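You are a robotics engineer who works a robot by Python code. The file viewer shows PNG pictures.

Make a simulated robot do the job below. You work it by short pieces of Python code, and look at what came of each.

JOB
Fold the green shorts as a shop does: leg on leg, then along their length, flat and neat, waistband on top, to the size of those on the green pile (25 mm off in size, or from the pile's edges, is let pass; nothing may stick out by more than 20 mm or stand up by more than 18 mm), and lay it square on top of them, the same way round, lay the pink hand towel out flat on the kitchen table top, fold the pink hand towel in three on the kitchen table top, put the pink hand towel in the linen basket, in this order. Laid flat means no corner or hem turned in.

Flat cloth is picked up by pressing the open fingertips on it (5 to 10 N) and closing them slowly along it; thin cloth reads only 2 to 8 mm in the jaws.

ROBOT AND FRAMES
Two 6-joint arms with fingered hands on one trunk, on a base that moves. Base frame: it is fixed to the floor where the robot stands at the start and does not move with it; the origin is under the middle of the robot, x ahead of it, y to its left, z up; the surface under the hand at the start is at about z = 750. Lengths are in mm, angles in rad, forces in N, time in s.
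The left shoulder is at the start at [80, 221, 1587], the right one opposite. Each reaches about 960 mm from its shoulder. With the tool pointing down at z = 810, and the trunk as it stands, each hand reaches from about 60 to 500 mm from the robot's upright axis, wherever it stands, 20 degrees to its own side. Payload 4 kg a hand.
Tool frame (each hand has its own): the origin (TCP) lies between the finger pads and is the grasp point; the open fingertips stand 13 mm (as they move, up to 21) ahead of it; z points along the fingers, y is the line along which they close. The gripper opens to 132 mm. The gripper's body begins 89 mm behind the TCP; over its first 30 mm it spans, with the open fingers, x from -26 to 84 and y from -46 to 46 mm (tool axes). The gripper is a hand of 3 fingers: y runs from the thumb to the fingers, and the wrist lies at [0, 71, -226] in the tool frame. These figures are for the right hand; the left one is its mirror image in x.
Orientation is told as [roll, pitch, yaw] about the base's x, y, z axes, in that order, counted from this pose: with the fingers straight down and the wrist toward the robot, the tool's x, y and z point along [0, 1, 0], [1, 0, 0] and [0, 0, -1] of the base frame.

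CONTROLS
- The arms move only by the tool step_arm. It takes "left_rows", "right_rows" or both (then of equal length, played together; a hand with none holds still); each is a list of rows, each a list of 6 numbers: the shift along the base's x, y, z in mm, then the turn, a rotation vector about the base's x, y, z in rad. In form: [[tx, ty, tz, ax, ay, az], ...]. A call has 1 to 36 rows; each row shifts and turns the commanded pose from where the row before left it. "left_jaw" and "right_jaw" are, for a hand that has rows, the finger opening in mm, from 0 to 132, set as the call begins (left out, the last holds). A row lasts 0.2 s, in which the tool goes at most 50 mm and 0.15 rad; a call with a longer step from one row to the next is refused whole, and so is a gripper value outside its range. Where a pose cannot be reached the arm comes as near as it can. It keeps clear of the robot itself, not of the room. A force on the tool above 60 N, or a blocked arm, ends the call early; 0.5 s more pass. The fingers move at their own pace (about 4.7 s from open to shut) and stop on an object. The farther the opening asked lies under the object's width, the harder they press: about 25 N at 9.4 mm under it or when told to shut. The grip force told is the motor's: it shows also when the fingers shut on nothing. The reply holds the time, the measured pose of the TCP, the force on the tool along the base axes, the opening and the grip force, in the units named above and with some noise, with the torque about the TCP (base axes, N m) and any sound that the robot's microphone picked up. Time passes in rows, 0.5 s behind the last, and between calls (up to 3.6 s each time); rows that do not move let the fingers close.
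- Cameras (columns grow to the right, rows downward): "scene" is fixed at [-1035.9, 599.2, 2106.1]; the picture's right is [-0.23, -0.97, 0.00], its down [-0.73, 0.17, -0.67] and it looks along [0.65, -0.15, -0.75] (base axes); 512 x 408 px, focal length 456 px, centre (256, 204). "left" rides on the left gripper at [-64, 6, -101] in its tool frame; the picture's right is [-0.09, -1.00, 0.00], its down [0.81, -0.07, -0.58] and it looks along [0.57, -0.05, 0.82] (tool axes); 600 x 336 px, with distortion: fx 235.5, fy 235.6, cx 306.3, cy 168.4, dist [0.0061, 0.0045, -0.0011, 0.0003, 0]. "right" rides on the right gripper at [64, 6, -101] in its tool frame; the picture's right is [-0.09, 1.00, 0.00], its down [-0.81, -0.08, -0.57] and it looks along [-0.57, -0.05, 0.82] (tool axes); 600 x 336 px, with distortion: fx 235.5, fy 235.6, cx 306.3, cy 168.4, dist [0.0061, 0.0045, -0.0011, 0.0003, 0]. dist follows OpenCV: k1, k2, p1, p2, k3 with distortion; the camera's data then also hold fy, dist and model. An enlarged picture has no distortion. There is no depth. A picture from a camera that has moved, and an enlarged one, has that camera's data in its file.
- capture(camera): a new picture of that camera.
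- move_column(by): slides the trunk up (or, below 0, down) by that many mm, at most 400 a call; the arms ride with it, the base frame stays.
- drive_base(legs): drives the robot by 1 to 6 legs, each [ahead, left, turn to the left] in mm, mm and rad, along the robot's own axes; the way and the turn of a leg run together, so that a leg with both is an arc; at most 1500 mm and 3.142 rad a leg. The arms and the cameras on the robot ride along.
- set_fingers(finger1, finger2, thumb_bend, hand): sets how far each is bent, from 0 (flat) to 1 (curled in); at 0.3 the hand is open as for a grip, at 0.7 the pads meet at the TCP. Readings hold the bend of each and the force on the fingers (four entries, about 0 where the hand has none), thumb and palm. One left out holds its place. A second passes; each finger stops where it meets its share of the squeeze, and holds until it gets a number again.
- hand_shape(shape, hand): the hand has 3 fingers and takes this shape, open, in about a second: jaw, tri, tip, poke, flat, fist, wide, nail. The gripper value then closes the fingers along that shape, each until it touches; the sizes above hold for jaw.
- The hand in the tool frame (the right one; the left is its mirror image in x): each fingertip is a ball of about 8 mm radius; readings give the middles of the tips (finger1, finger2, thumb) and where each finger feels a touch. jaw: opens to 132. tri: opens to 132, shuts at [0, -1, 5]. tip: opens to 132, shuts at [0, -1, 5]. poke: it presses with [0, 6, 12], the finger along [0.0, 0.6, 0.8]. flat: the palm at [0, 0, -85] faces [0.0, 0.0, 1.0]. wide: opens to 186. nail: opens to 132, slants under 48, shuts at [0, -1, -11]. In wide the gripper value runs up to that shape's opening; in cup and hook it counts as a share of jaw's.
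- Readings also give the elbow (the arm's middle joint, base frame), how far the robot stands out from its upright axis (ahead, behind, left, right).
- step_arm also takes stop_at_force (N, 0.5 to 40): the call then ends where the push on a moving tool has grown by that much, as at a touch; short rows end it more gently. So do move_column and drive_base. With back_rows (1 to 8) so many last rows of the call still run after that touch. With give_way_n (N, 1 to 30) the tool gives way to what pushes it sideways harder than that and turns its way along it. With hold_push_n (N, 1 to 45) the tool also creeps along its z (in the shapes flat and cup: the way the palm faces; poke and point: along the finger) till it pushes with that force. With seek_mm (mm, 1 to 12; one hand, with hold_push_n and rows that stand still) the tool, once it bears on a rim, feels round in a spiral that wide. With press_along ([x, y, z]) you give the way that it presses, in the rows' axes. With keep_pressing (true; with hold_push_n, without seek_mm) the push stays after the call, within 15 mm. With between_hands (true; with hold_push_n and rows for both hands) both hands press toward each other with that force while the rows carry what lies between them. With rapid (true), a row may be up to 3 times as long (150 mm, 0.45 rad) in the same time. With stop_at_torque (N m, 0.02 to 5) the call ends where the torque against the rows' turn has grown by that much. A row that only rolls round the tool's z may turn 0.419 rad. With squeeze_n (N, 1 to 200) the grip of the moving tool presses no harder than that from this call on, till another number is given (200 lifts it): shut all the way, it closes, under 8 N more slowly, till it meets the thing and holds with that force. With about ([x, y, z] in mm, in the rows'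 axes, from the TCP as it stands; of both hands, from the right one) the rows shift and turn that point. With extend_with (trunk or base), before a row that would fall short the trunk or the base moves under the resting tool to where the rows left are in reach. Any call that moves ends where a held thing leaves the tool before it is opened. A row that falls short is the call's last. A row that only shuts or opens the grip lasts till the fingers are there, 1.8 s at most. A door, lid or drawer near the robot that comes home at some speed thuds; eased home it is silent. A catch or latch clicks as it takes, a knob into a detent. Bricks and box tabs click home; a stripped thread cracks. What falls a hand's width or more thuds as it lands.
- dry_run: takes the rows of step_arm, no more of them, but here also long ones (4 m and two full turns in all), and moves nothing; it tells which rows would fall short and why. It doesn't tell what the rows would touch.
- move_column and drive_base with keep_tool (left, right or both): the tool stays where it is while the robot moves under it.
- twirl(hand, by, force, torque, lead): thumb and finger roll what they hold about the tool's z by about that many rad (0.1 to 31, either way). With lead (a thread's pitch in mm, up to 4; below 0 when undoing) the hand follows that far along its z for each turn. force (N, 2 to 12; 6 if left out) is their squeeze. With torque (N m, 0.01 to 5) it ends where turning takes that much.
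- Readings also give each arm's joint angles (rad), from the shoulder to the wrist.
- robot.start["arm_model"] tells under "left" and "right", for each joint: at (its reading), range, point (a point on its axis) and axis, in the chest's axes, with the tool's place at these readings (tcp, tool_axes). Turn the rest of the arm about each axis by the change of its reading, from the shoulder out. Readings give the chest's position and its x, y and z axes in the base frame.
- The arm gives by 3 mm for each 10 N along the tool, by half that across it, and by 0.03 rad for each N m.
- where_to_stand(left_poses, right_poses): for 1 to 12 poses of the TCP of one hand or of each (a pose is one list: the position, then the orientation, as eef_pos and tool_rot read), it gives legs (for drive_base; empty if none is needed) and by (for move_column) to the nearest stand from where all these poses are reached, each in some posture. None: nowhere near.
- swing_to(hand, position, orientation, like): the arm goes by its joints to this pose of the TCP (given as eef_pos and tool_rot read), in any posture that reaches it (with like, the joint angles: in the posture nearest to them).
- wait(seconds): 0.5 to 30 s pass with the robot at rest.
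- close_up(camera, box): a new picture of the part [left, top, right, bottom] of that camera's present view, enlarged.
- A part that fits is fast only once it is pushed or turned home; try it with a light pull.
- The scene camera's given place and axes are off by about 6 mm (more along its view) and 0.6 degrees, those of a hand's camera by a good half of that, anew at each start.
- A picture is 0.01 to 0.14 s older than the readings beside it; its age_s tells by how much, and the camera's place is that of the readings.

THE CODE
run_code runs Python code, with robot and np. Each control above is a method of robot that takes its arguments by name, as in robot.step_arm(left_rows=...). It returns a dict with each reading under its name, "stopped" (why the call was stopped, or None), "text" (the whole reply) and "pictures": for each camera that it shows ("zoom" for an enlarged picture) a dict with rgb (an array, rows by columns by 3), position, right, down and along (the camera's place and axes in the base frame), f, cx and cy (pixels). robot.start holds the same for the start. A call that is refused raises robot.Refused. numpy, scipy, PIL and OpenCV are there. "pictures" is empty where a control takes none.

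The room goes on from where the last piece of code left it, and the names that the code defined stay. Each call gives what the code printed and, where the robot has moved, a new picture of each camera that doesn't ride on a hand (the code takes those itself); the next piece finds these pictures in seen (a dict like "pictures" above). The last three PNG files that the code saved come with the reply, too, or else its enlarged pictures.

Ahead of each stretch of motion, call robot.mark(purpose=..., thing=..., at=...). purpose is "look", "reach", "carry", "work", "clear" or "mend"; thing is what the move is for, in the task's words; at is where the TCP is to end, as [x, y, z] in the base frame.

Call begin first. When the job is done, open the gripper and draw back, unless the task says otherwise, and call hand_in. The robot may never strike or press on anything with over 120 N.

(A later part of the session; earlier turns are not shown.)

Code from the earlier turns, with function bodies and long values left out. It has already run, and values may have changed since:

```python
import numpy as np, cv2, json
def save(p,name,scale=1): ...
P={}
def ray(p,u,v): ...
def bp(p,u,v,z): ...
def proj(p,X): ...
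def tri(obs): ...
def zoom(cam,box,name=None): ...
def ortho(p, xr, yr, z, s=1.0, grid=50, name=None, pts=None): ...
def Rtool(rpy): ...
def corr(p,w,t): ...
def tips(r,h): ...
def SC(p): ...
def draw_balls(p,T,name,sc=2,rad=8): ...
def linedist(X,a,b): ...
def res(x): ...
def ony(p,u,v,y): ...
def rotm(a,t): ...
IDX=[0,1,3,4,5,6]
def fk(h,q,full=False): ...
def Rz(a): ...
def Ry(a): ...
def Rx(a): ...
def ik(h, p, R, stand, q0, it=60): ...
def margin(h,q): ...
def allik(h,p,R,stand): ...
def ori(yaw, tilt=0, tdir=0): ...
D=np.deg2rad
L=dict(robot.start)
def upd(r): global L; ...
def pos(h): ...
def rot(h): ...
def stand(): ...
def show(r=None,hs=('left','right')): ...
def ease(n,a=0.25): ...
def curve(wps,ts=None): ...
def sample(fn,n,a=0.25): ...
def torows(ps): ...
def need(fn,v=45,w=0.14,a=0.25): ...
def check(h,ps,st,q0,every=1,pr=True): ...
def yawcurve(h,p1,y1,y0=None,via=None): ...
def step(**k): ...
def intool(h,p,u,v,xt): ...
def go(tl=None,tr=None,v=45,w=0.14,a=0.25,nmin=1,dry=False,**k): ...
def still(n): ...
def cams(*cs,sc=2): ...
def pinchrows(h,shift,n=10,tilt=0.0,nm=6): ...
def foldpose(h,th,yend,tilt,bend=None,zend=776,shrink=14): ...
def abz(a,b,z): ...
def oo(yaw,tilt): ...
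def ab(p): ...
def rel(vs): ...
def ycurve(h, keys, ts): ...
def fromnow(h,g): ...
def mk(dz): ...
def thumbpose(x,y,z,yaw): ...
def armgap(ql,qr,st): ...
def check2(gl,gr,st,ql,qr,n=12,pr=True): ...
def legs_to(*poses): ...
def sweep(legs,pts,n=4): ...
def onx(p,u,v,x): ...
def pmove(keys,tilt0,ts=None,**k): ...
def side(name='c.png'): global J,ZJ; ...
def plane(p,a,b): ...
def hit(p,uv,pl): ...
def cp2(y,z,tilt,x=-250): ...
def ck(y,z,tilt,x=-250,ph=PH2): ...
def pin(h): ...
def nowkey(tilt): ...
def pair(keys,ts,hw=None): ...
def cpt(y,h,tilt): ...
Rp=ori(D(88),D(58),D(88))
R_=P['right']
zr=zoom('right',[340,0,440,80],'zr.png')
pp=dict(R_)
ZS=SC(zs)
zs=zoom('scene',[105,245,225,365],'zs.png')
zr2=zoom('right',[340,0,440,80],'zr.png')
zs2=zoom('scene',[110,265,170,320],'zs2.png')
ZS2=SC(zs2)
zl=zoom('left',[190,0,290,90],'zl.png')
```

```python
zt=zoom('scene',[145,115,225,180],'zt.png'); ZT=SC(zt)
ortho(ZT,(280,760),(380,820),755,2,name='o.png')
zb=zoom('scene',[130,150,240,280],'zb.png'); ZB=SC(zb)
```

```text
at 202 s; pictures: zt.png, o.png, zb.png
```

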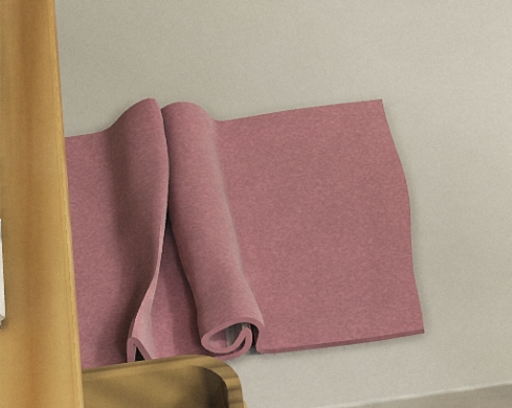

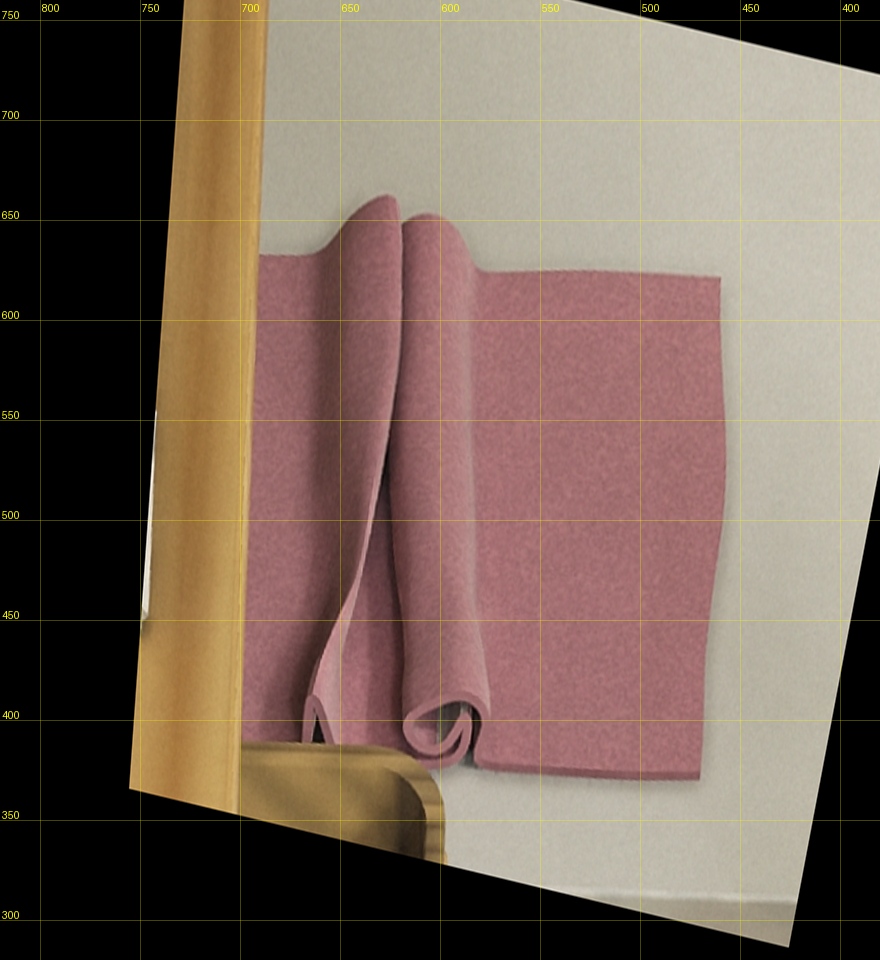

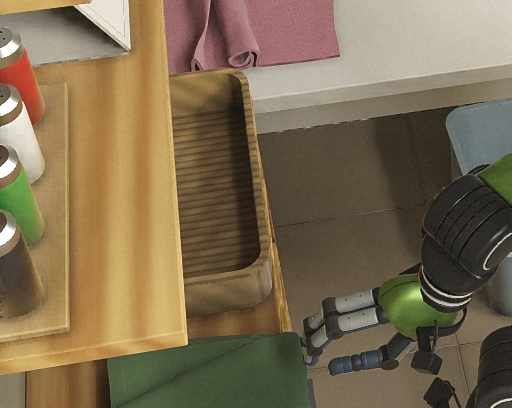

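```python
def best(h,p,R,st):
    s=allik(h,p,R,st)
    s=[x for x in s if abs(x[0][4])<1.6]
    return s
def tab(h,x,yaw,st,ys,tilt=0,td=0):
    out=[]
    q=None
    for y in ys:
        R=ori(D(yaw),D(tilt),D(td))
        best_=None
        for q0 in ([q] if q is not None else [])+[[0,0.7,0,0.9,0,-1.5,a] for a in(-2,0,2)]:
            q1,e,er,pts=ik(h,[x,y,766],R,st,q0,it=40)
            sc=e+er*200
            if best_ is None or sc<best_[0]-0.5: best_=(sc,q1,pts)
            if sc<1: break
        q=best_[1]; out.append(best_)
    return out
ys=[90,200,310,420,530]
for st in [(40,280,0,1380),(40,200,D(15),1380),(40,200,D(25),1380),(40,280,D(15),1380),(40,100,D(20),1380)]:
  print('stand',st)
  for yl,yr in((90,90),(-90,-90),(90,-90),(-90,90)):
    a=tab('left',375,yl,st,ys); b=tab('right',580,yr,st,ys)
    print(' yaws',yl,yr,' | '.join('%d/%d g%d j5 %.2f %.2f j7 %.1f %.1f'%(x[0],y[0],armgap(x[1],y[1],st),x[1][5],y[1][5],x[1][6],y[1][6]) for x,y in zip(a,b)))
```

```text
stand (40, 280, 0, 1380)
 yaws 90 90 0/0 g47 j5 -1.07 -1.72 j7 2.4 -1.4 | 0/0 g85 j5 -1.19 -1.81 j7 2.2 -1.2 | 0/0 g122 j5 -1.34 -1.82 j7 2.0 -1.0 | 0/24 g164 j5 -1.58 -1.56 j7 1.6 -0.7 | 0/92 g162 j5 -1.85 -1.64 j7 1.3 -0.6
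 yaws -90 -90 26/0 g14 j5 -2.01 -1.64 j7 -0.6 1.5 | 65/0 g34 j5 -2.01 -1.49 j7 -0.7 1.7 | 45/0 g78 j5 -2.01 -1.32 j7 -0.9 1.8 | 0/0 g115 j5 -1.96 -1.13 j7 -1.2 1.9 | 0/3 g157 j5 -1.71 -0.77 j7 -1.5 1.8
 yaws 90 -90 0/0 g107 j5 -1.07 -1.64 j7 2.4 1.5 | 0/0 g145 j5 -1.19 -1.49 j7 2.2 1.7 | 0/0 g179 j5 -1.34 -1.32 j7 2.0 1.8 | 0/0 g204 j5 -1.58 -1.13 j7 1.6 1.9 | 0/3 g203 j5 -1.85 -0.77 j7 1.3 1.8
 yaws -90 90 26/0 g12 j5 -2.01 -1.72 j7 -0.6 -1.4 | 65/0 g32 j5 -2.01 -1.81 j7 -0.7 -1.2 | 45/0 g65 j5 -2.01 -1.82 j7 -0.9 -1.0 | 0/24 g147 j5 -1.96 -1.56 j7 -1.2 -0.7 | 0/92 g135 j5 -1.71 -1.64 j7 -1.5 -0.6
stand (40, 200, np.float64(0.2617993877991494), 1380)
 yaws 90 90 0/0 g65 j5 -1.18 -1.83 j7 2.2 -1.3 | 0/0 g104 j5 -1.33 -1.92 j7 2.0 -1.1 | 0/0 g138 j5 -1.52 -1.91 j7 1.7 -0.9 | 0/23 g173 j5 -1.74 -1.64 j7 1.5 -0.6 | 0/97 g171 j5 -1.94 -1.69 j7 1.2 -0.5
 yaws -90 -90 19/0 g14 j5 -2.01 -1.60 j7 -0.8 1.6 | 25/0 g60 j5 -2.01 -1.42 j7 -1.0 1.8 | 0/0 g103 j5 -1.97 -1.26 j7 -1.2 2.0 | 0/0 g135 j5 -1.79 -1.08 j7 -1.4 2.1 | 0/1 g169 j5 -1.57 -0.69 j7 -1.7 1.9
 yaws 90 -90 0/0 g120 j5 -1.18 -1.60 j7 2.2 1.6 | 0/0 g164 j5 -1.33 -1.42 j7 2.0 1.8 | 0/0 g196 j5 -1.52 -1.26 j7 1.7 2.0 | 0/0 g204 j5 -1.74 -1.08 j7 1.5 2.1 | 0/1 g204 j5 -1.94 -0.69 j7 1.2 1.9
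 yaws -90 90 19/0 g13 j5 -2.01 -1.83 j7 -0.8 -1.3 | 25/0 g29 j5 -2.01 -1.92 j7 -1.0 -1.1 | 0/0 g68 j5 -1.97 -1.91 j7 -1.2 -0.9 | 0/23 g148 j5 -1.79 -1.64 j7 -1.4 -0.6 | 0/97 g141 j5 -1.57 -1.69 j7 -1.7 -0.5
stand (40, 200, np.float64(0.4363323129985824), 1380)
 yaws 90 90 0/0 g57 j5 -1.20 -1.83 j7 2.1 -1.4 | 0/0 g98 j5 -1.35 -1.95 j7 1.9 -1.1 | 0/0 g132 j5 -1.53 -1.99 j7 1.7 -0.9 | 0/0 g164 j5 -1.73 -1.84 j7 1.5 -0.7 | 0/63 g179 j5 -1.90 -1.70 j7 1.3 -0.5
 yaws -90 -90 0/0 g10 j5 -1.98 -1.65 j7 -0.8 1.6 | 1/0 g51 j5 -2.01 -1.46 j7 -1.0 1.8 | 0/0 g99 j5 -1.93 -1.29 j7 -1.2 2.0 | 0/0 g133 j5 -1.77 -1.13 j7 -1.4 2.1 | 0/0 g158 j5 -1.58 -0.92 j7 -1.7 2.2
 yaws 90 -90 0/0 g108 j5 -1.20 -1.65 j7 2.1 1.6 | 0/0 g156 j5 -1.35 -1.46 j7 1.9 1.8 | 0/0 g193 j5 -1.53 -1.29 j7 1.7 2.0 | 0/0 g204 j5 -1.73 -1.13 j7 1.5 2.1 | 0/0 g204 j5 -1.90 -0.92 j7 1.3 2.2
 yaws -90 90 0/0 g5 j5 -1.98 -1.83 j7 -0.8 -1.4 | 1/0 g20 j5 -2.01 -1.95 j7 -1.0 -1.1 | 0/0 g52 j5 -1.93 -1.99 j7 -1.2 -0.9 | 0/0 g113 j5 -1.77 -1.84 j7 -1.4 -0.7 | 0/63 g149 j5 -1.58 -1.70 j7 -1.7 -0.5
stand (40, 280, np.float64(0.2617993877991494), 1380)
 yaws 90 90 0/0 g35 j5 -1.08 -1.73 j7 2.3 -1.5 | 0/0 g76 j5 -1.22 -1.87 j7 2.1 -1.3 | 0/0 g113 j5 -1.38 -1.93 j7 1.9 -1.0 | 0/0 g148 j5 -1.58 -1.87 j7 1.7 -0.8 | 0/45 g175 j5 -1.80 -1.61 j7 1.4 -0.6
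 yaws -90 -90 0/0 g13 j5 -1.92 -1.72 j7 -0.6 1.5 | 27/0 g24 j5 -2.01 -1.55 j7 -0.8 1.7 | 18/0 g73 j5 -2.01 -1.38 j7 -1.0 1.9 | 0/0 g112 j5 -1.93 -1.21 j7 -1.2 2.0 | 0/0 g142 j5 -1.74 -1.01 j7 -1.5 2.1
 yaws 90 -90 0/0 g88 j5 -1.08 -1.72 j7 2.3 1.5 | 0/0 g133 j5 -1.22 -1.55 j7 2.1 1.7 | 0/0 g174 j5 -1.38 -1.38 j7 1.9 1.9 | 0/0 g203 j5 -1.58 -1.21 j7 1.7 2.0 | 0/0 g204 j5 -1.80 -1.01 j7 1.4 2.1
 yaws -90 90 0/0 g27 j5 -1.92 -1.73 j7 -0.6 -1.5 | 27/0 g17 j5 -2.01 -1.87 j7 -0.8 -1.3 | 18/0 g35 j5 -2.01 -1.93 j7 -1.0 -1.0 | 0/0 g86 j5 -1.93 -1.87 j7 -1.2 -0.8 | 0/45 g153 j5 -1.74 -1.61 j7 -1.5 -0.6
stand (40, 100, np.float64(0.3490658503988659), 1380)
 yaws 90 90 0/0 g98 j5 -1.33 -1.93 j7 2.0 -1.1 | 0/0 g132 j5 -1.51 -1.96 j7 1.8 -0.9 | 0/0 g168 j5 -1.72 -1.74 j7 1.5 -0.7 | 0/73 g177 j5 -1.90 -1.69 j7 1.3 -0.5 | 5/154 g175 j5 -2.01 -1.70 j7 1.1 -0.5
 yaws -90 -90 15/0 g51 j5 -2.01 -1.46 j7 -1.0 1.8 | 0/0 g98 j5 -1.96 -1.29 j7 -1.2 2.0 | 0/0 g132 j5 -1.80 -1.12 j7 -1.4 2.1 | 0/0 g158 j5 -1.60 -0.89 j7 -1.7 2.1 | 0/70 g177 j5 -1.40 -0.54 j7 -1.9 2.1
 yaws 90 -90 0/0 g157 j5 -1.33 -1.46 j7 2.0 1.8 | 0/0 g192 j5 -1.51 -1.29 j7 1.8 2.0 | 0/0 g204 j5 -1.72 -1.12 j7 1.5 2.1 | 0/0 g204 j5 -1.90 -0.89 j7 1.3 2.1 | 5/70 g195 j5 -2.01 -0.54 j7 1.1 2.1
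 yaws -90 90 15/0 g24 j5 -2.01 -1.93 j7 -1.0 -1.1 | 0/0 g54 j5 -1.96 -1.96 j7 -1.2 -0.9 | 0/0 g132 j5 -1.80 -1.74 j7 -1.4 -0.7 | 0/73 g145 j5 -1.60 -1.69 j7 -1.7 -0.5 | 0/154 g137 j5 -1.40 -1.70 j7 -1.9 -0.5
at 202 s; pictures: none, as the robot has not moved
```

```python
ys=list(range(-260,421,40))
for bx in (50,):
 for hd in (0,10,20):
  for ch in (1280,1340,1400,1450):
    st=(bx,0,D(hd),ch)
    a=tab('left',372,90,st,ys); b=tab('right',572,-90,st,ys)
    g=[armgap(x[1],y[1],st) for x,y in zip(a,b)]
    ok=[(x[0]<1 and y[0]<1 and abs(x[1][5])<1.97 and y[1][3]>0.25) for x,y in zip(a,b)]
    print(bx,hd,ch,' '.join(('%3d'%gg if o else ' --') for gg,o in zip(g,ok)),'elbz',round(min(x[2][3][2] for x in a)))
print(ys)
```

```text
50 0 1280  46  64  83 101 118 135 150 163 175 185 194 199  --  --  --  --  --  -- elbz 904
50 0 1340  64  78  94 110 126 142 156 169 181 190 199 199 199  --  --  --  --  -- elbz 964
50 0 1400  89 102 115 128 142 155 168 179 189 199 199 199 199  --  --  --  --  -- elbz 1024
50 0 1450 112 123 135 147 158 169 180 190 199 199 200 199  --  --  --  --  --  -- elbz 1074
50 10 1280  --  52  72  93 112 130 147 162 174 185 194 199  --  --  --  --  --  -- elbz 904
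50 10 1340  51  66  83 101 119 137 152 167 179 190 199 199 199 199  --  --  --  -- elbz 964
50 10 1400  75  90 105 119 135 149 164 176 187 197 199 199 199 199  --  --  --  -- elbz 1024
50 10 1450  98 112 125 138 151 164 175 186 196 199 199 199 199  --  --  --  --  -- elbz 1074
50 20 1280  --  --  57  79 101 121 141 157 171 184 193 199 199  --  --  --  --  -- elbz 904
50 20 1340  35  51  68  88 108 128 146 163 176 188 198 199 199 199  --  --  --  -- elbz 964
50 20 1400  60  75  92 108 124 141 157 171 184 194 199 199 199 199 200 199  --  -- elbz 1024
50 20 1450  83  97 113 127 142 156 169 181 192 199 199 199 199 199 199  --  --  -- elbz 1074
[-260, -220, -180, -140, -100, -60, -20, 20, 60, 100, 140, 180, 220, 260, 300, 340, 380, 420]
at 202 s; pictures: none, as the robot has not moved
```

```python
pr=[(423,331),(262,349),(256,345),(259,333),(260,323),(250,318),(235,321),(215,331),(203,340),(207,348),(222,352),(237,347),(244,335),(246,324),(249,335),(247,348),(238,356),(220,358),(152,361),(146,354),(140,345),(133,339),(130,348),(130,362)]
Q=np.array([onx(ZT,u,v,376+ (423-u)*0.035) for u,v in pr]); print(Q.round())
print('len',np.linalg.norm(np.diff(Q,axis=0),axis=1).sum()+747-Q[-1,1])
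ST=(50,200,D(20),1425)
RL=ori(D(88)); RR=ori(D(-92))
for h,p,R in(('left',(405,518,766),RL),('right',(588,506,766),RR),('right',(588,506,790),RR),('left',(372,85,766),RL),('right',(560,75,766),RR)):
    print(h,p,[(s[0][IDX].round(2),s[1][3].round()) for s in best(h,p,R,ST)])
def rel2w(p,st): return np.r_[np.array(st[:2])+Rz(st[2])[:2,:2]@np.array(p[:2]),p[2]]
s0=stand(); hd=s0[2]
pl=rel2w((405,130,895),s0); prr=rel2w((545,10,895),s0)
wl=[(pl,ori(hd+D(68)))]; wr=[(prr,ori(hd+D(-112)))]
gl=curve([(pos('left'),rot('left'))]+wl); gr=curve([(pos('right'),rot('right'))]+wr)
check2(gl,gr,s0,L['left_joint angles'],L['right_joint angles'],n=8)
print([ (gl(s)[0].round(),gr(s)[0].round()) for s in (0.25,0.5,0.75,1)])
legs=legs_to((50,200,D(20))); print(legs); sweep(legs,[(405,130),(545,10),(290,-255),(290,255),(-290,255)],n=6)
```

```text
[[376. 470. 751.]
 [382. 579. 754.]
 [382. 583. 758.]
 [382. 580. 769.]
 [382. 578. 778.]
 [382. 584. 783.]
 [383. 594. 782.]
 [383. 608. 776.]
 [384. 617. 769.]
 [384. 615. 761.]
 [383. 606. 756.]
 [383. 596. 759.]
 [382. 590. 769.]
 [382. 587. 778.]
 [382. 586. 768.]
 [382. 589. 756.]
 [382. 596. 750.]
 [383. 608. 750.]
 [385. 653. 756.]
 [386. 656. 763.]
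 [386. 658. 772.]
 [386. 662. 778.]
 [386. 665. 770.]
 [386. 667. 757.]]
len 445.0490208972835
left (405, 518, 766) [(array([ 0.06,  0.04,  1.46,  0.64, -1.8 ,  1.18]), array([  96.,  454., 1053.]))]
right (588, 506, 766) [(array([-0.47,  0.69,  0.47,  0.69, -0.72,  2.01]), array([ 382.,  215., 1161.]))]
right (588, 506, 790) [(array([-0.47,  0.61,  0.69,  0.6 , -0.84,  2.13]), array([ 368.,  200., 1141.]))]
left (372, 85, 766) [(array([-1.06,  0.14,  1.34,  0.61, -1.08,  2.06]), array([ 118.,  375., 1060.]))]
right (560, 75, 766) [(array([ 0.39, -0.05,  1.57,  0.7 , -1.53,  1.53]), array([ 218.,   18., 1049.]))]
0.0 L 0 [-0.28 -0.3   1.96 -0.08 -1.36  0.28] [-479.   87. 1056.] [-377.  416. 1052.] R 0 [-0.62 -0.16  1.84 -0.2  -1.42  0.64] [  -3.  127. 1049.] gap 181
0.12 L 0 [-0.29 -0.26  1.99 -0.02 -1.52  0.43] [-476.   99. 1054.] [-369.  425. 1071.] R 0 [-0.62 -0.09  1.81 -0.1  -1.5   0.87] [ -19.  151. 1048.] gap 153
0.25 L 0 [-0.29 -0.23  2.01  0.06 -1.66  0.58] [-472.  112. 1052.] [-366.  438. 1088.] R 0 [-0.6  -0.01  1.78 -0.   -1.55  1.09] [ -34.  174. 1050.] gap 134
0.38 L 0 [-0.27 -0.19  2.02  0.16 -1.77  0.74] [-467.  126. 1050.] [-367.  451. 1102.] R 0 [-0.57  0.06  1.74  0.1  -1.57  1.31] [ -46.  196. 1053.] gap 125
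0.5 L 0 [-0.25 -0.15  2.01  0.26 -1.87  0.9 ] [-462.  139. 1049.] [-372.  465. 1113.] R 0 [-0.53  0.12  1.7   0.2  -1.56  1.52] [ -55.  217. 1057.] gap 128
0.62 L 0 [-0.21 -0.12  2.    0.38 -1.94  1.06] [-459.  151. 1049.] [-380.  479. 1120.] R 0 [-0.49  0.17  1.66  0.29 -1.53  1.73] [ -61.  235. 1062.] gap 140
0.75 L 0 [-0.17 -0.09  1.99  0.5  -1.98  1.22] [-456.  162. 1049.] [-392.  491. 1124.] R 0 [-0.45  0.21  1.63  0.37 -1.48  1.93] [ -63.  250. 1067.] gap 158
0.88 L 1 [-0.12 -0.07  1.97  0.62 -2.01  1.39] [-455.  169. 1049.] [-408.  502. 1124.] R 0 [-0.41  0.24  1.59  0.45 -1.42  2.13] [ -62.  262. 1070.] gap 177
1.0 L 2 [-0.07 -0.06  1.94  0.74 -2.01  1.54] [-456.  174. 1049.] [-425.  509. 1121.] R 0 [-0.36  0.25  1.57  0.51 -1.34  2.32] [ -59.  268. 1072.] gap 183
[(array([-368.,  548.,  879.]), array([-201.,  582.,  878.])), (array([-366.,  525.,  884.]), array([-213.,  594.,  884.])), (array([-363.,  503.,  890.]), array([-225.,  606.,  890.])), (array([-360.,  481.,  895.]), array([-237.,  618.,  895.]))]
[[289.6911301208329, -171.67778297784625, -1.196934149601134]]
[-206.  117.] 77 [[-243.0, 541.0], [-95.0, 651.0], [107.0, 343.0], [-390.0, 457.0], [-519.0, -109.0]]
[-164.  154.] 66 [[-116.0, 576.0], [51.0, 655.0], [188.0, 313.0], [-277.0, 523.0], [-515.0, -6.0]]
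[-115.  181.] 54 [[16.0, 586.0], [195.0, 630.0], [262.0, 268.0], [-153.0, 566.0], [-491.0, 95.0]]
[-61. 198.] 43 [[147.0, 569.0], [331.0, 577.0], [325.0, 209.0], [-22.0, 583.0], [-448.0, 188.0]]
[ -6. 205.] 31 [[272.0, 527.0], [454.0, 498.0], [375.0, 138.0], [109.0, 574.0], [-386.0, 271.0]]
[ 50. 200.] 20 [[386.0, 461.0], [559.0, 396.0], [410.0, 60.0], [235.0, 539.0], [-310.0, 340.0]]
at 202 s; pictures: none, as the robot has not moved
```

```python
pl=rel2w((425,170,895),s0); prr=rel2w((545,15,895),s0)
gl=curve([(pos('left'),rot('left')),(pl,ori(hd+D(68)))]); gr=curve([(pos('right'),rot('right')),(prr,ori(hd+D(-112)))])
ql,qr,w=check2(gl,gr,s0,L['left_joint angles'],L['right_joint angles'],n=6)
assert w<3
robot.mark(purpose='reach',thing='pink hand towel',at=[405,518,780])
r=go(gl,gr,left_jaw=38,right_jaw=38); show()
r=upd(robot.drive_base(legs=legs_to((48,203,D(20))))); show()
cams()
```

```text
0.0 L 0 [-0.28 -0.3   1.96 -0.08 -1.36  0.28] [-479.   87. 1056.] [-377.  416. 1052.] R 0 [-0.62 -0.16  1.84 -0.2  -1.42  0.64] [  -3.  127. 1049.] gap 181
0.17 L 0 [-0.27 -0.25  2.    0.01 -1.57  0.46] [-473.  104. 1053.] [-374.  433. 1077.] R 0 [-0.61 -0.06  1.8  -0.07 -1.52  0.94] [ -24.  159. 1049.] gap 151
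0.33 L 0 [-0.23 -0.19  2.01  0.13 -1.74  0.64] [-466.  124. 1050.] [-379.  453. 1098.] R 0 [-0.58  0.04  1.75  0.06 -1.56  1.24] [ -43.  190. 1052.] gap 136
0.5 L 0 [-0.18 -0.13  2.    0.26 -1.88  0.83] [-460.  144. 1049.] [-391.  476. 1113.] R 0 [-0.54  0.12  1.7   0.2  -1.56  1.52] [ -56.  218. 1058.] gap 140
0.67 L 0 [-0.11 -0.08  1.97  0.42 -1.99  1.04] [-456.  164. 1049.] [-410.  497. 1122.] R 0 [-0.48  0.19  1.65  0.32 -1.51  1.8 ] [ -63.  242. 1064.] gap 159
0.83 L 10 [-0.04 -0.04  1.93  0.58 -2.01  1.24] [-456.  181. 1050.] [-435.  516. 1124.] R 0 [-0.43  0.23  1.6   0.42 -1.43  2.07] [ -64.  259. 1069.] gap 181
1.0 L 17 [ 0.05 -0.    1.89  0.74 -2.01  1.45] [-458.  193. 1051.] [-465.  530. 1121.] R 0 [-0.37  0.26  1.56  0.5  -1.33  2.33] [ -61.  270. 1072.] gap 183
Traceback (most recent call last):
  File "code89", line 4, in <module>
    assert w<3
           ^^^
AssertionError
at 202 s; pictures: none, as the robot has not moved
```

```python
gl=curve([(pos('left'),rot('left')),(pl,ori(hd+D(68),D(10),hd))])
ql,qr,w=check2(gl,gr,s0,L['left_joint angles'],L['right_joint angles'],n=6)
assert w<3
robot.mark(purpose='reach',thing='pink hand towel',at=[405,518,780])
r=go(gl,gr,left_jaw=38,right_jaw=38); show()
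r=upd(robot.drive_base(legs=legs_to((48,203,D(20))))); show()
cams()
```

```text
0.0 L 0 [-0.28 -0.3   1.96 -0.08 -1.36  0.28] [-479.   87. 1056.] [-377.  416. 1052.] R 0 [-0.62 -0.16  1.84 -0.2  -1.42  0.64] [  -3.  127. 1049.] gap 181
0.17 L 0 [-0.26 -0.27  2.    0.02 -1.53  0.44] [-475.   98. 1054.] [-378.  427. 1074.] R 0 [-0.61 -0.06  1.8  -0.07 -1.52  0.94] [ -24.  159. 1049.] gap 154
0.33 L 0 [-0.22 -0.23  2.02  0.14 -1.67  0.61] [-469.  110. 1052.] [-385.  441. 1092.] R 0 [-0.58  0.04  1.75  0.06 -1.56  1.24] [ -43.  190. 1052.] gap 142
0.5 L 0 [-0.17 -0.19  2.03  0.27 -1.78  0.78] [-464.  123. 1050.] [-398.  456. 1106.] R 0 [-0.54  0.12  1.7   0.2  -1.56  1.52] [ -56.  218. 1058.] gap 149
0.67 L 0 [-0.1  -0.16  2.03  0.4  -1.87  0.96] [-460.  135. 1050.] [-417.  470. 1116.] R 0 [-0.48  0.19  1.65  0.32 -1.51  1.8 ] [ -63.  242. 1064.] gap 171
0.83 L 0 [-0.03 -0.13  2.02  0.55 -1.93  1.15] [-458.  146. 1049.] [-439.  482. 1121.] R 0 [-0.43  0.23  1.6   0.42 -1.43  2.07] [ -64.  259. 1069.] gap 188
1.0 L 0 [ 0.05 -0.11  2.    0.69 -1.96  1.33] [-457.  154. 1049.] [-466.  491. 1122.] R 0 [-0.37  0.26  1.56  0.5  -1.33  2.33] [ -61.  270. 1072.] gap 196
t 206.5 stopped None stand [-240.4     72.9      1.546 1425.2  ]
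  left [-400.1  502.1  895.1] [-0.164 -0.07   2.733] F [0.8, 0.5, -0.5] w 36.4 g 0.1 q [ 0.04 -0.12  0.    2.02  0.69 -1.96  1.33]
  right [-242.5  618.4  894.4] [-0.004  0.    -0.407] F [-0.1, -0.2, 0.3] w 38.4 g 0.2 q [-0.37  0.25  0.    1.58  0.51 -1.34  2.33]
t 210.3 stopped None stand [  46.7    207.2      0.371 1425.2  ]
  left [380.  520.2 894.9] [-0.164 -0.072  1.562] F [0.6, -0.4, -0.3] w 36.4 g 0.0 q [ 0.04 -0.12  0.    2.02  0.69 -1.96  1.33]
  right [548.  420.4 894.3] [-0.004  0.    -1.576] F [-0.2, 0.5, 0.8] w 38.4 g 0.1 q [-0.38  0.25  0.    1.58  0.51 -1.34  2.33]
at 210 s; pictures: scene, left.png, right.png
```

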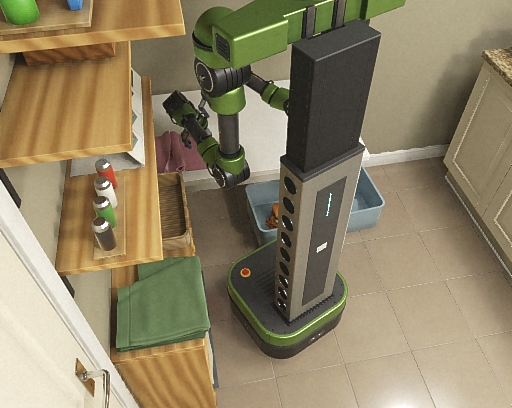

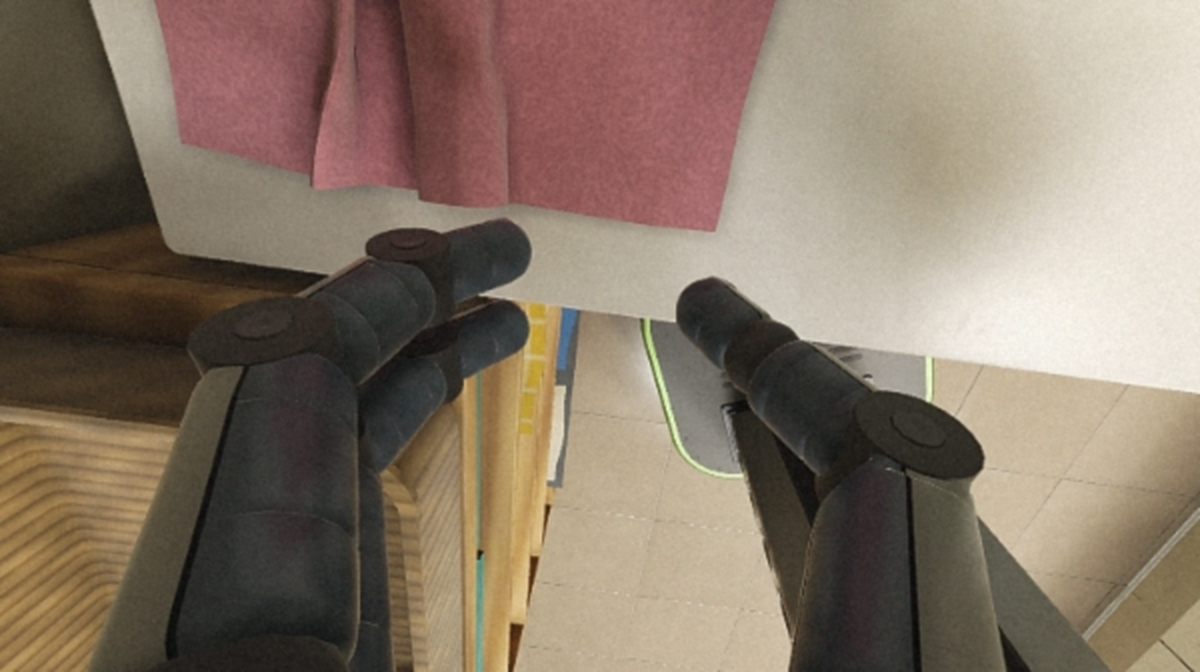

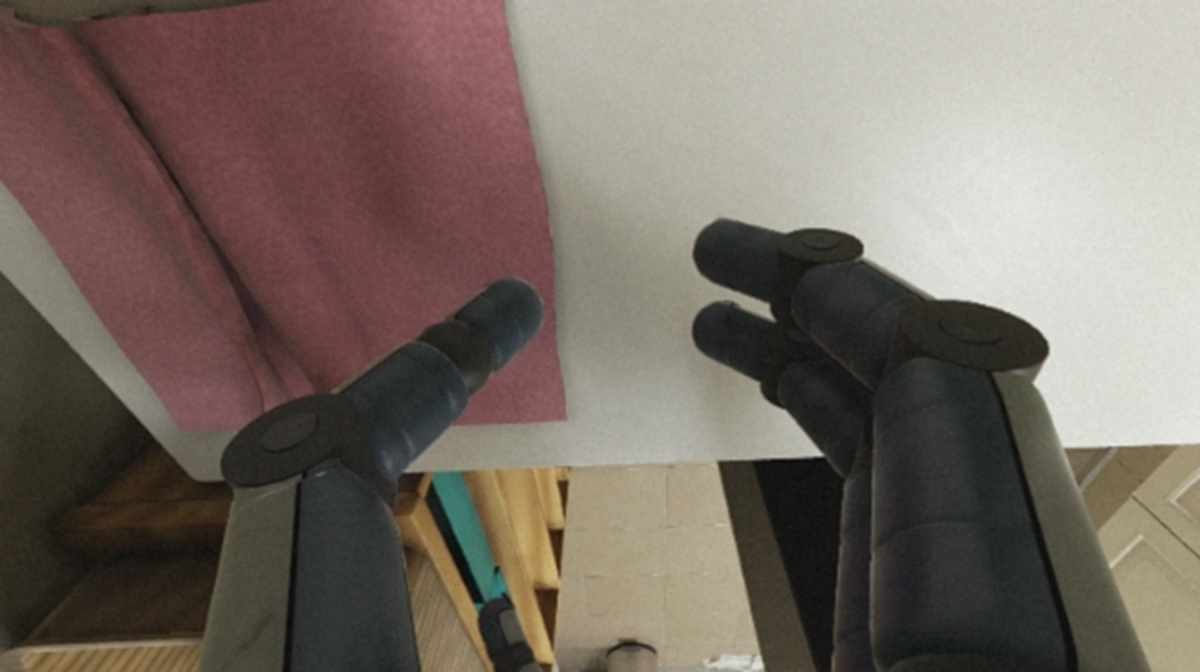

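```python
print(bp(P['left'],716/2,231/2,755).round(),bp(P['left'],182/2,143/2,755).round(),bp(P['right'],566/2,419/2,755).round(),bp(P['right'],178/2,429/2,755).round())
Pbask=dict(P)
RL=ori(D(87)); RR=ori(D(-93))
robot.mark(purpose='reach',thing='pink hand towel',at=[408,515,766])
r=go([((404,516,820),RL),((408,515,778),RL)],[((584,494,830),RR),((590,503,778),RR)],v=40); show()
r=step(left_rows=still(6),right_rows=still(6),hold_push_n=5); show()
cams()
```

```text
[375. 473. 755.] [393. 751. 755.] [375. 472. 755.] [393. 751. 755.]
t 212.0 stopped None stand [  46.7    207.1      0.371 1425.2  ]
  left [407.6 515.4 778.2] [-0.005  0.     1.522] F [0.1, 0.2, 0.4] w 36.4 g 0.1 q [ 0.    0.04  0.    1.5   0.65 -1.81  1.22]
  right [590.  503.4 778.1] [ 0.003  0.002 -1.627] F [0.0, 0.2, 0.3] w 38.4 g 0.0 q [-0.44  0.57  0.    0.74  0.6  -0.83  2.13]
t 213.8 stopped None stand [  46.7    207.2      0.371 1425.2  ]
  left [407.1 514.8 769. ] [-0.005  0.     1.522] F [0.1, 0.4, 1.1] w 36.7 g 0.1 q [ 0.    0.04  0.    1.47  0.65 -1.79  1.2 ]
  right [589.7 503.3 767.6] [ 0.003  0.    -1.627] F [0.4, -0.5, 2.8] w 38.8 g 0.0 q [-0.44  0.59  0.    0.67  0.62 -0.79  2.09]
at 214 s; pictures: scene, left.png, right.png
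```

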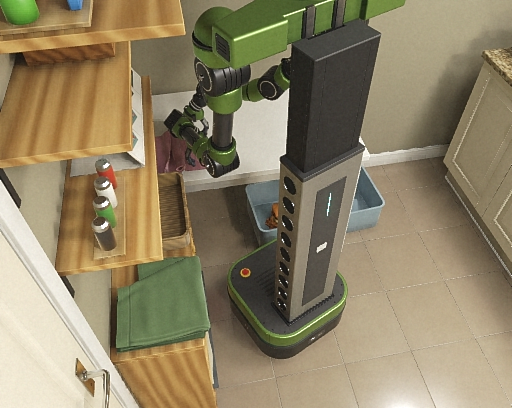

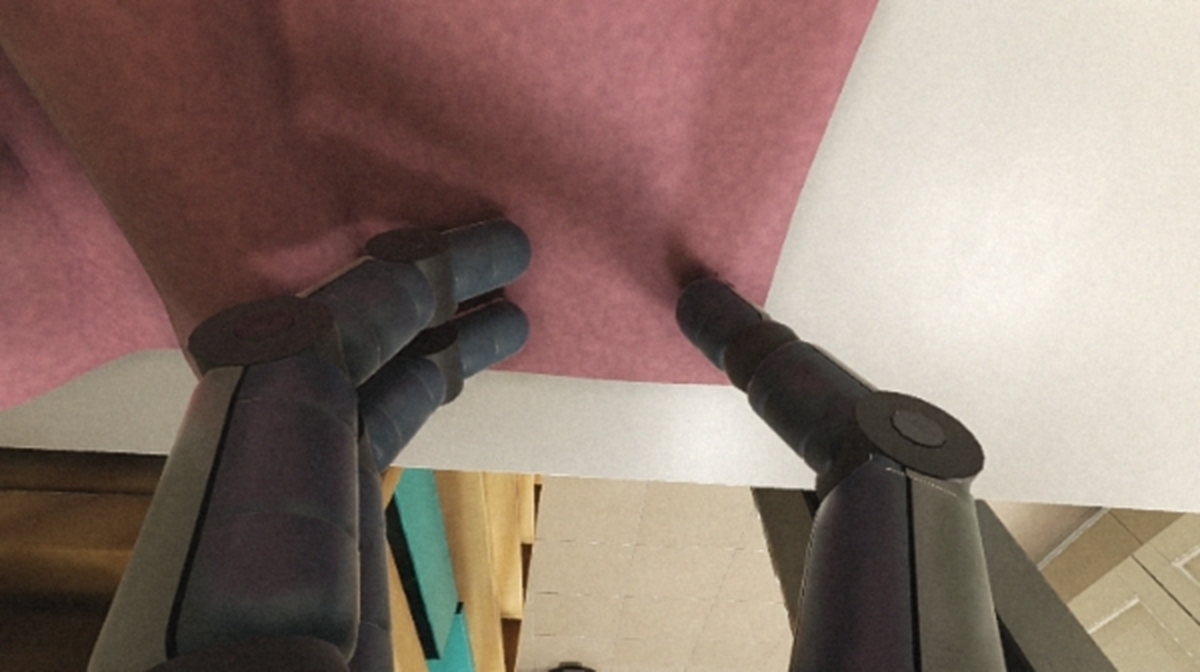

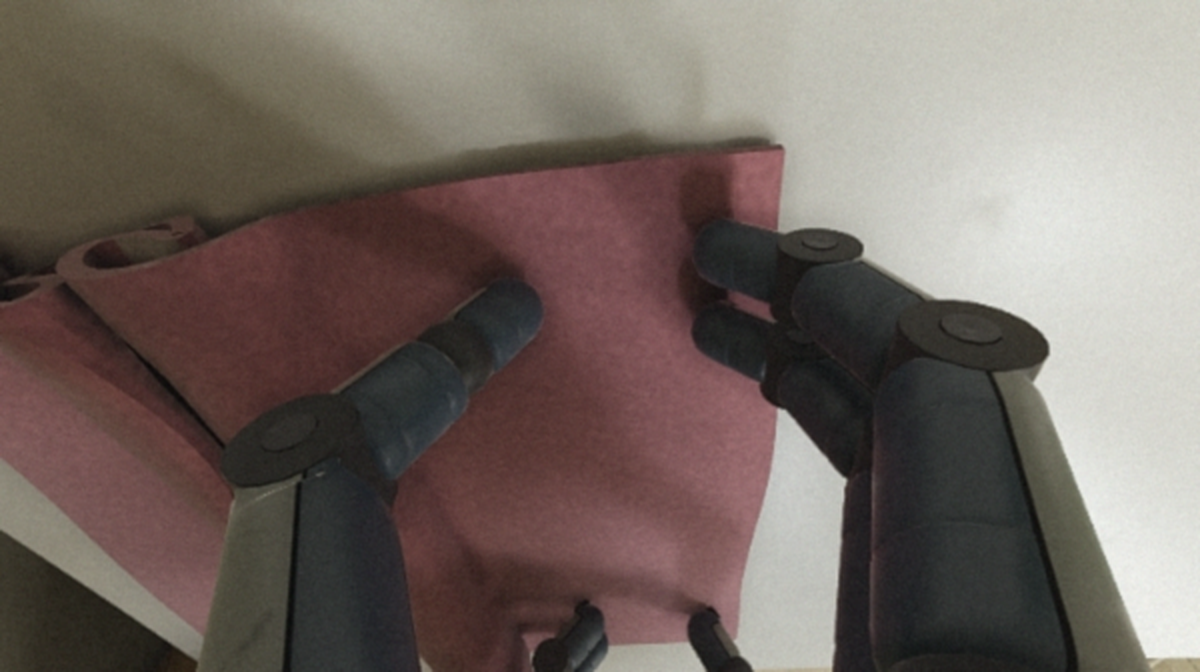

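```python
robot.mark(purpose='work',thing='pink hand towel',at=[376,127,767])
def line(d,n,a=0.25):
    e=np.array(ease(n,a)); return [list(map(float,np.r_[np.array(d)*x,0,0,0])) for x in np.diff(e)]
dl=np.array([-31,-388,0.])
rows=still(2)+line(dl,22)
print(robot.dry_run(left_rows=rows,right_rows=rows)['text'])
r=step(left_rows=rows,right_rows=rows,hold_push_n=5); show()
cams()
```

```text
every row is in reach
left fingertips at the last pose, as now bent (base frame): [[390.0, 153.0, 764.0], [366.0, 154.0, 763.0], [375.0, 98.0, 765.0]]
right fingertips at the last pose, as now bent (base frame): [[570.0, 87.0, 762.0], [546.0, 88.0, 762.0], [561.0, 142.0, 763.0]]
t 219.3 stopped None stand [  46.7    207.2      0.371 1425.2  ]
  left [377.3 126.4 767.3] [-0.005  0.     1.524] F [0.8, 1.4, 3.2] w 39.4 g 0.1 q [-1.    0.11  0.    1.39  0.63 -1.15  1.98]
  right [559.9 114.6 767.6] [ 0.003  0.003 -1.627] F [-0.2, 1.7, 4.9] w 36.4 g 0.0 q [ 0.33 -0.06  0.    1.58  0.7  -1.47  1.61]
at 219 s; pictures: scene, left.png, right.png
```

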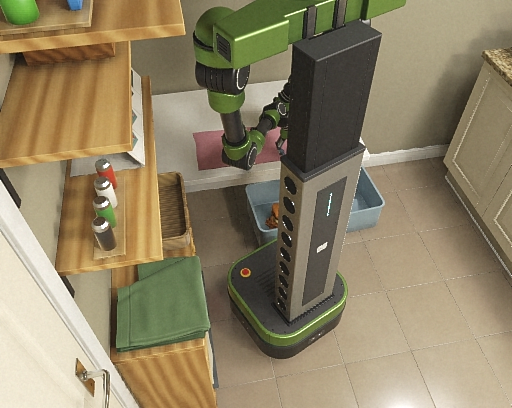

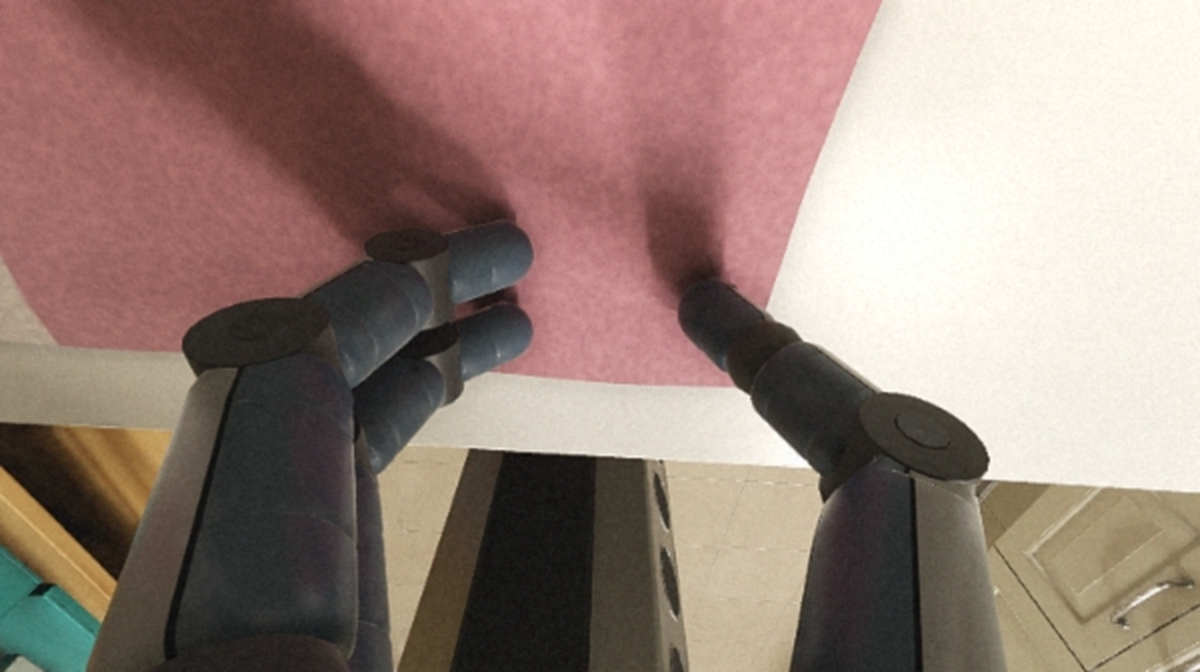

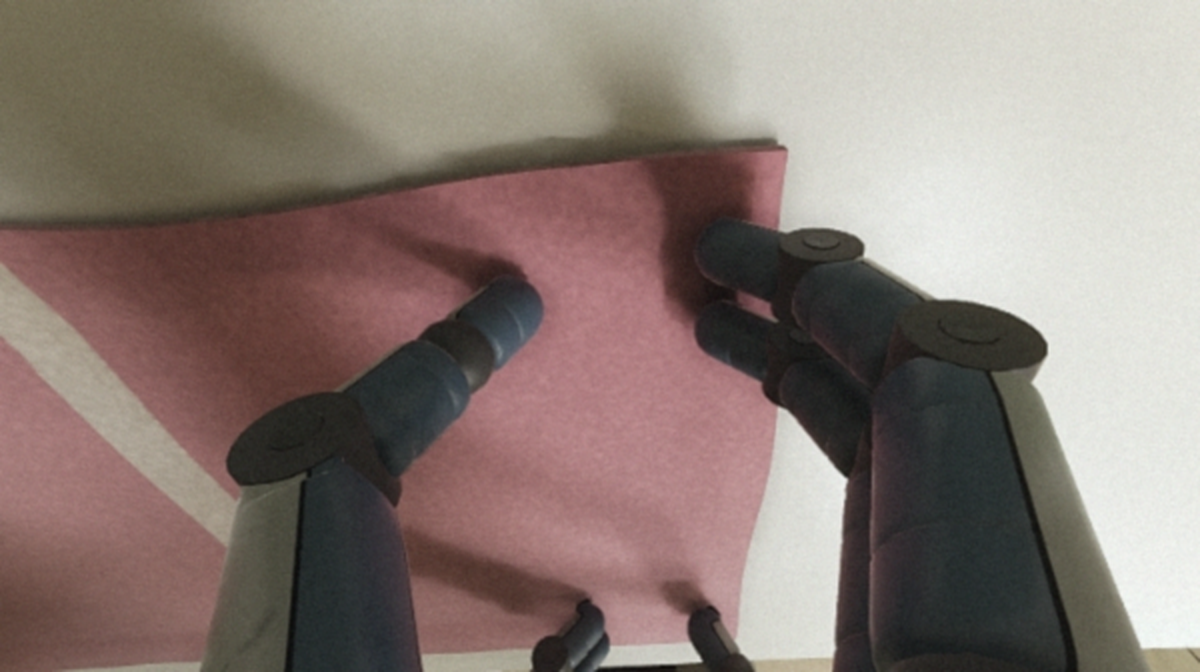

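```python
zt=zoom('scene',[185,105,295,180],'zt.png'); ZT=SC(zt)
ortho(ZT,(280,700),(30,600),755,2,name='o.png')
```

```text
at 219 s; pictures: zt.png, o.png
```

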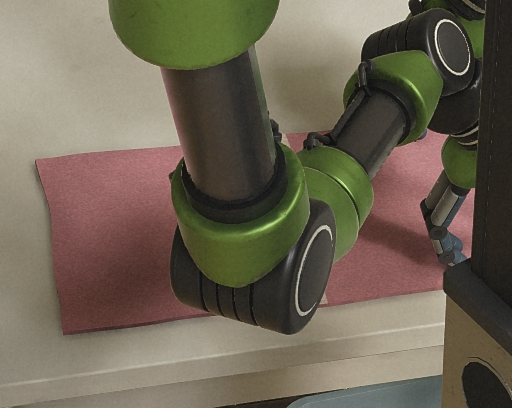

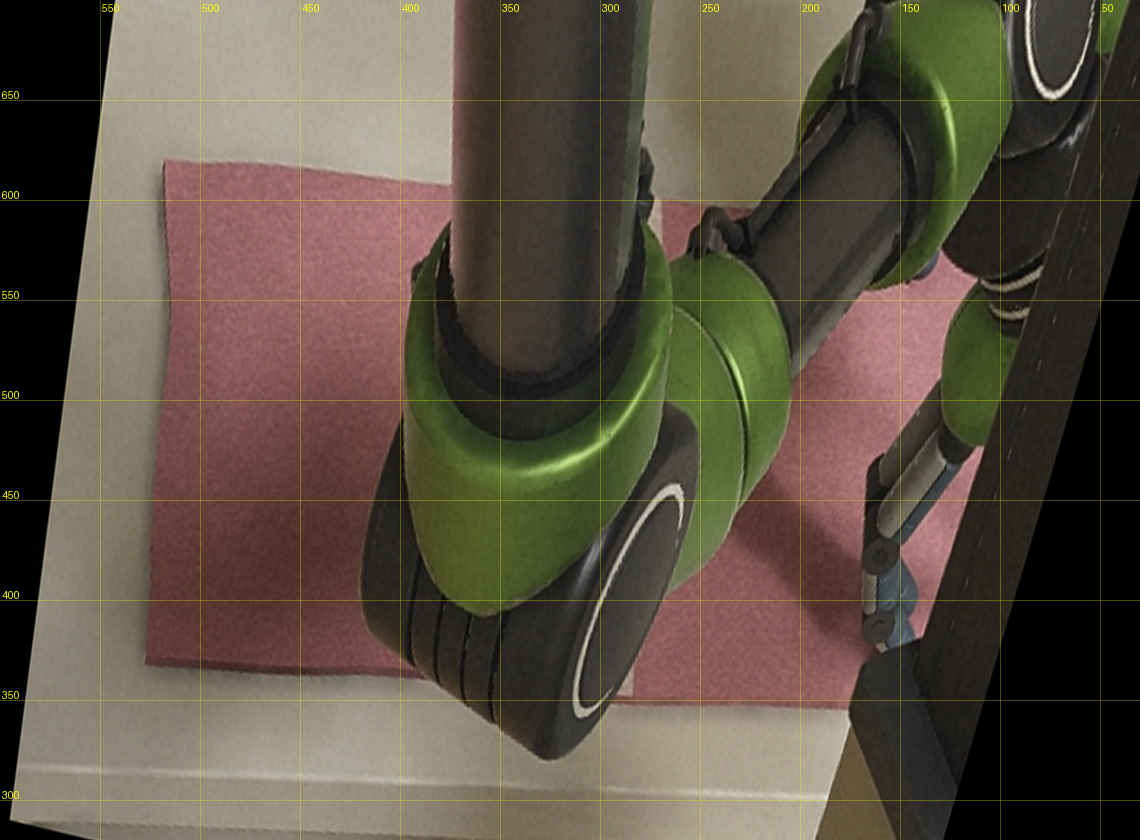

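```python
robot.mark(purpose='clear',thing='pink hand towel',at=[392,400,860])
r=go([((377,128,800),RL),((382,220,860),RL),((392,400,860),RL)],[((560,116,800),RR),((570,210,860),RR),((585,390,860),RR)],v=45); show()
cams()
ortho(P['right'],(300,660),(30,600),756,2,name='o.png')
```

```text
t 222.3 stopped None stand [  46.7    207.1      0.371 1425.2  ]
  left [391.5 400.  858.6] [ 0.003 -0.002  1.515] F [0.4, -1.2, 0.4] w 38.1 g 0.1 q [-0.29 -0.07  0.    1.85  0.72 -1.83  1.61]
  right [584.  389.6 858.1] [ 0.    -0.005 -1.62 ] F [-0.3, 0.0, 0.2] w 38.1 g 0.2 q [-0.28  0.26  0.    1.46  0.54 -1.27  2.23]
at 222 s; pictures: scene, left.png, right.png, o.png
```

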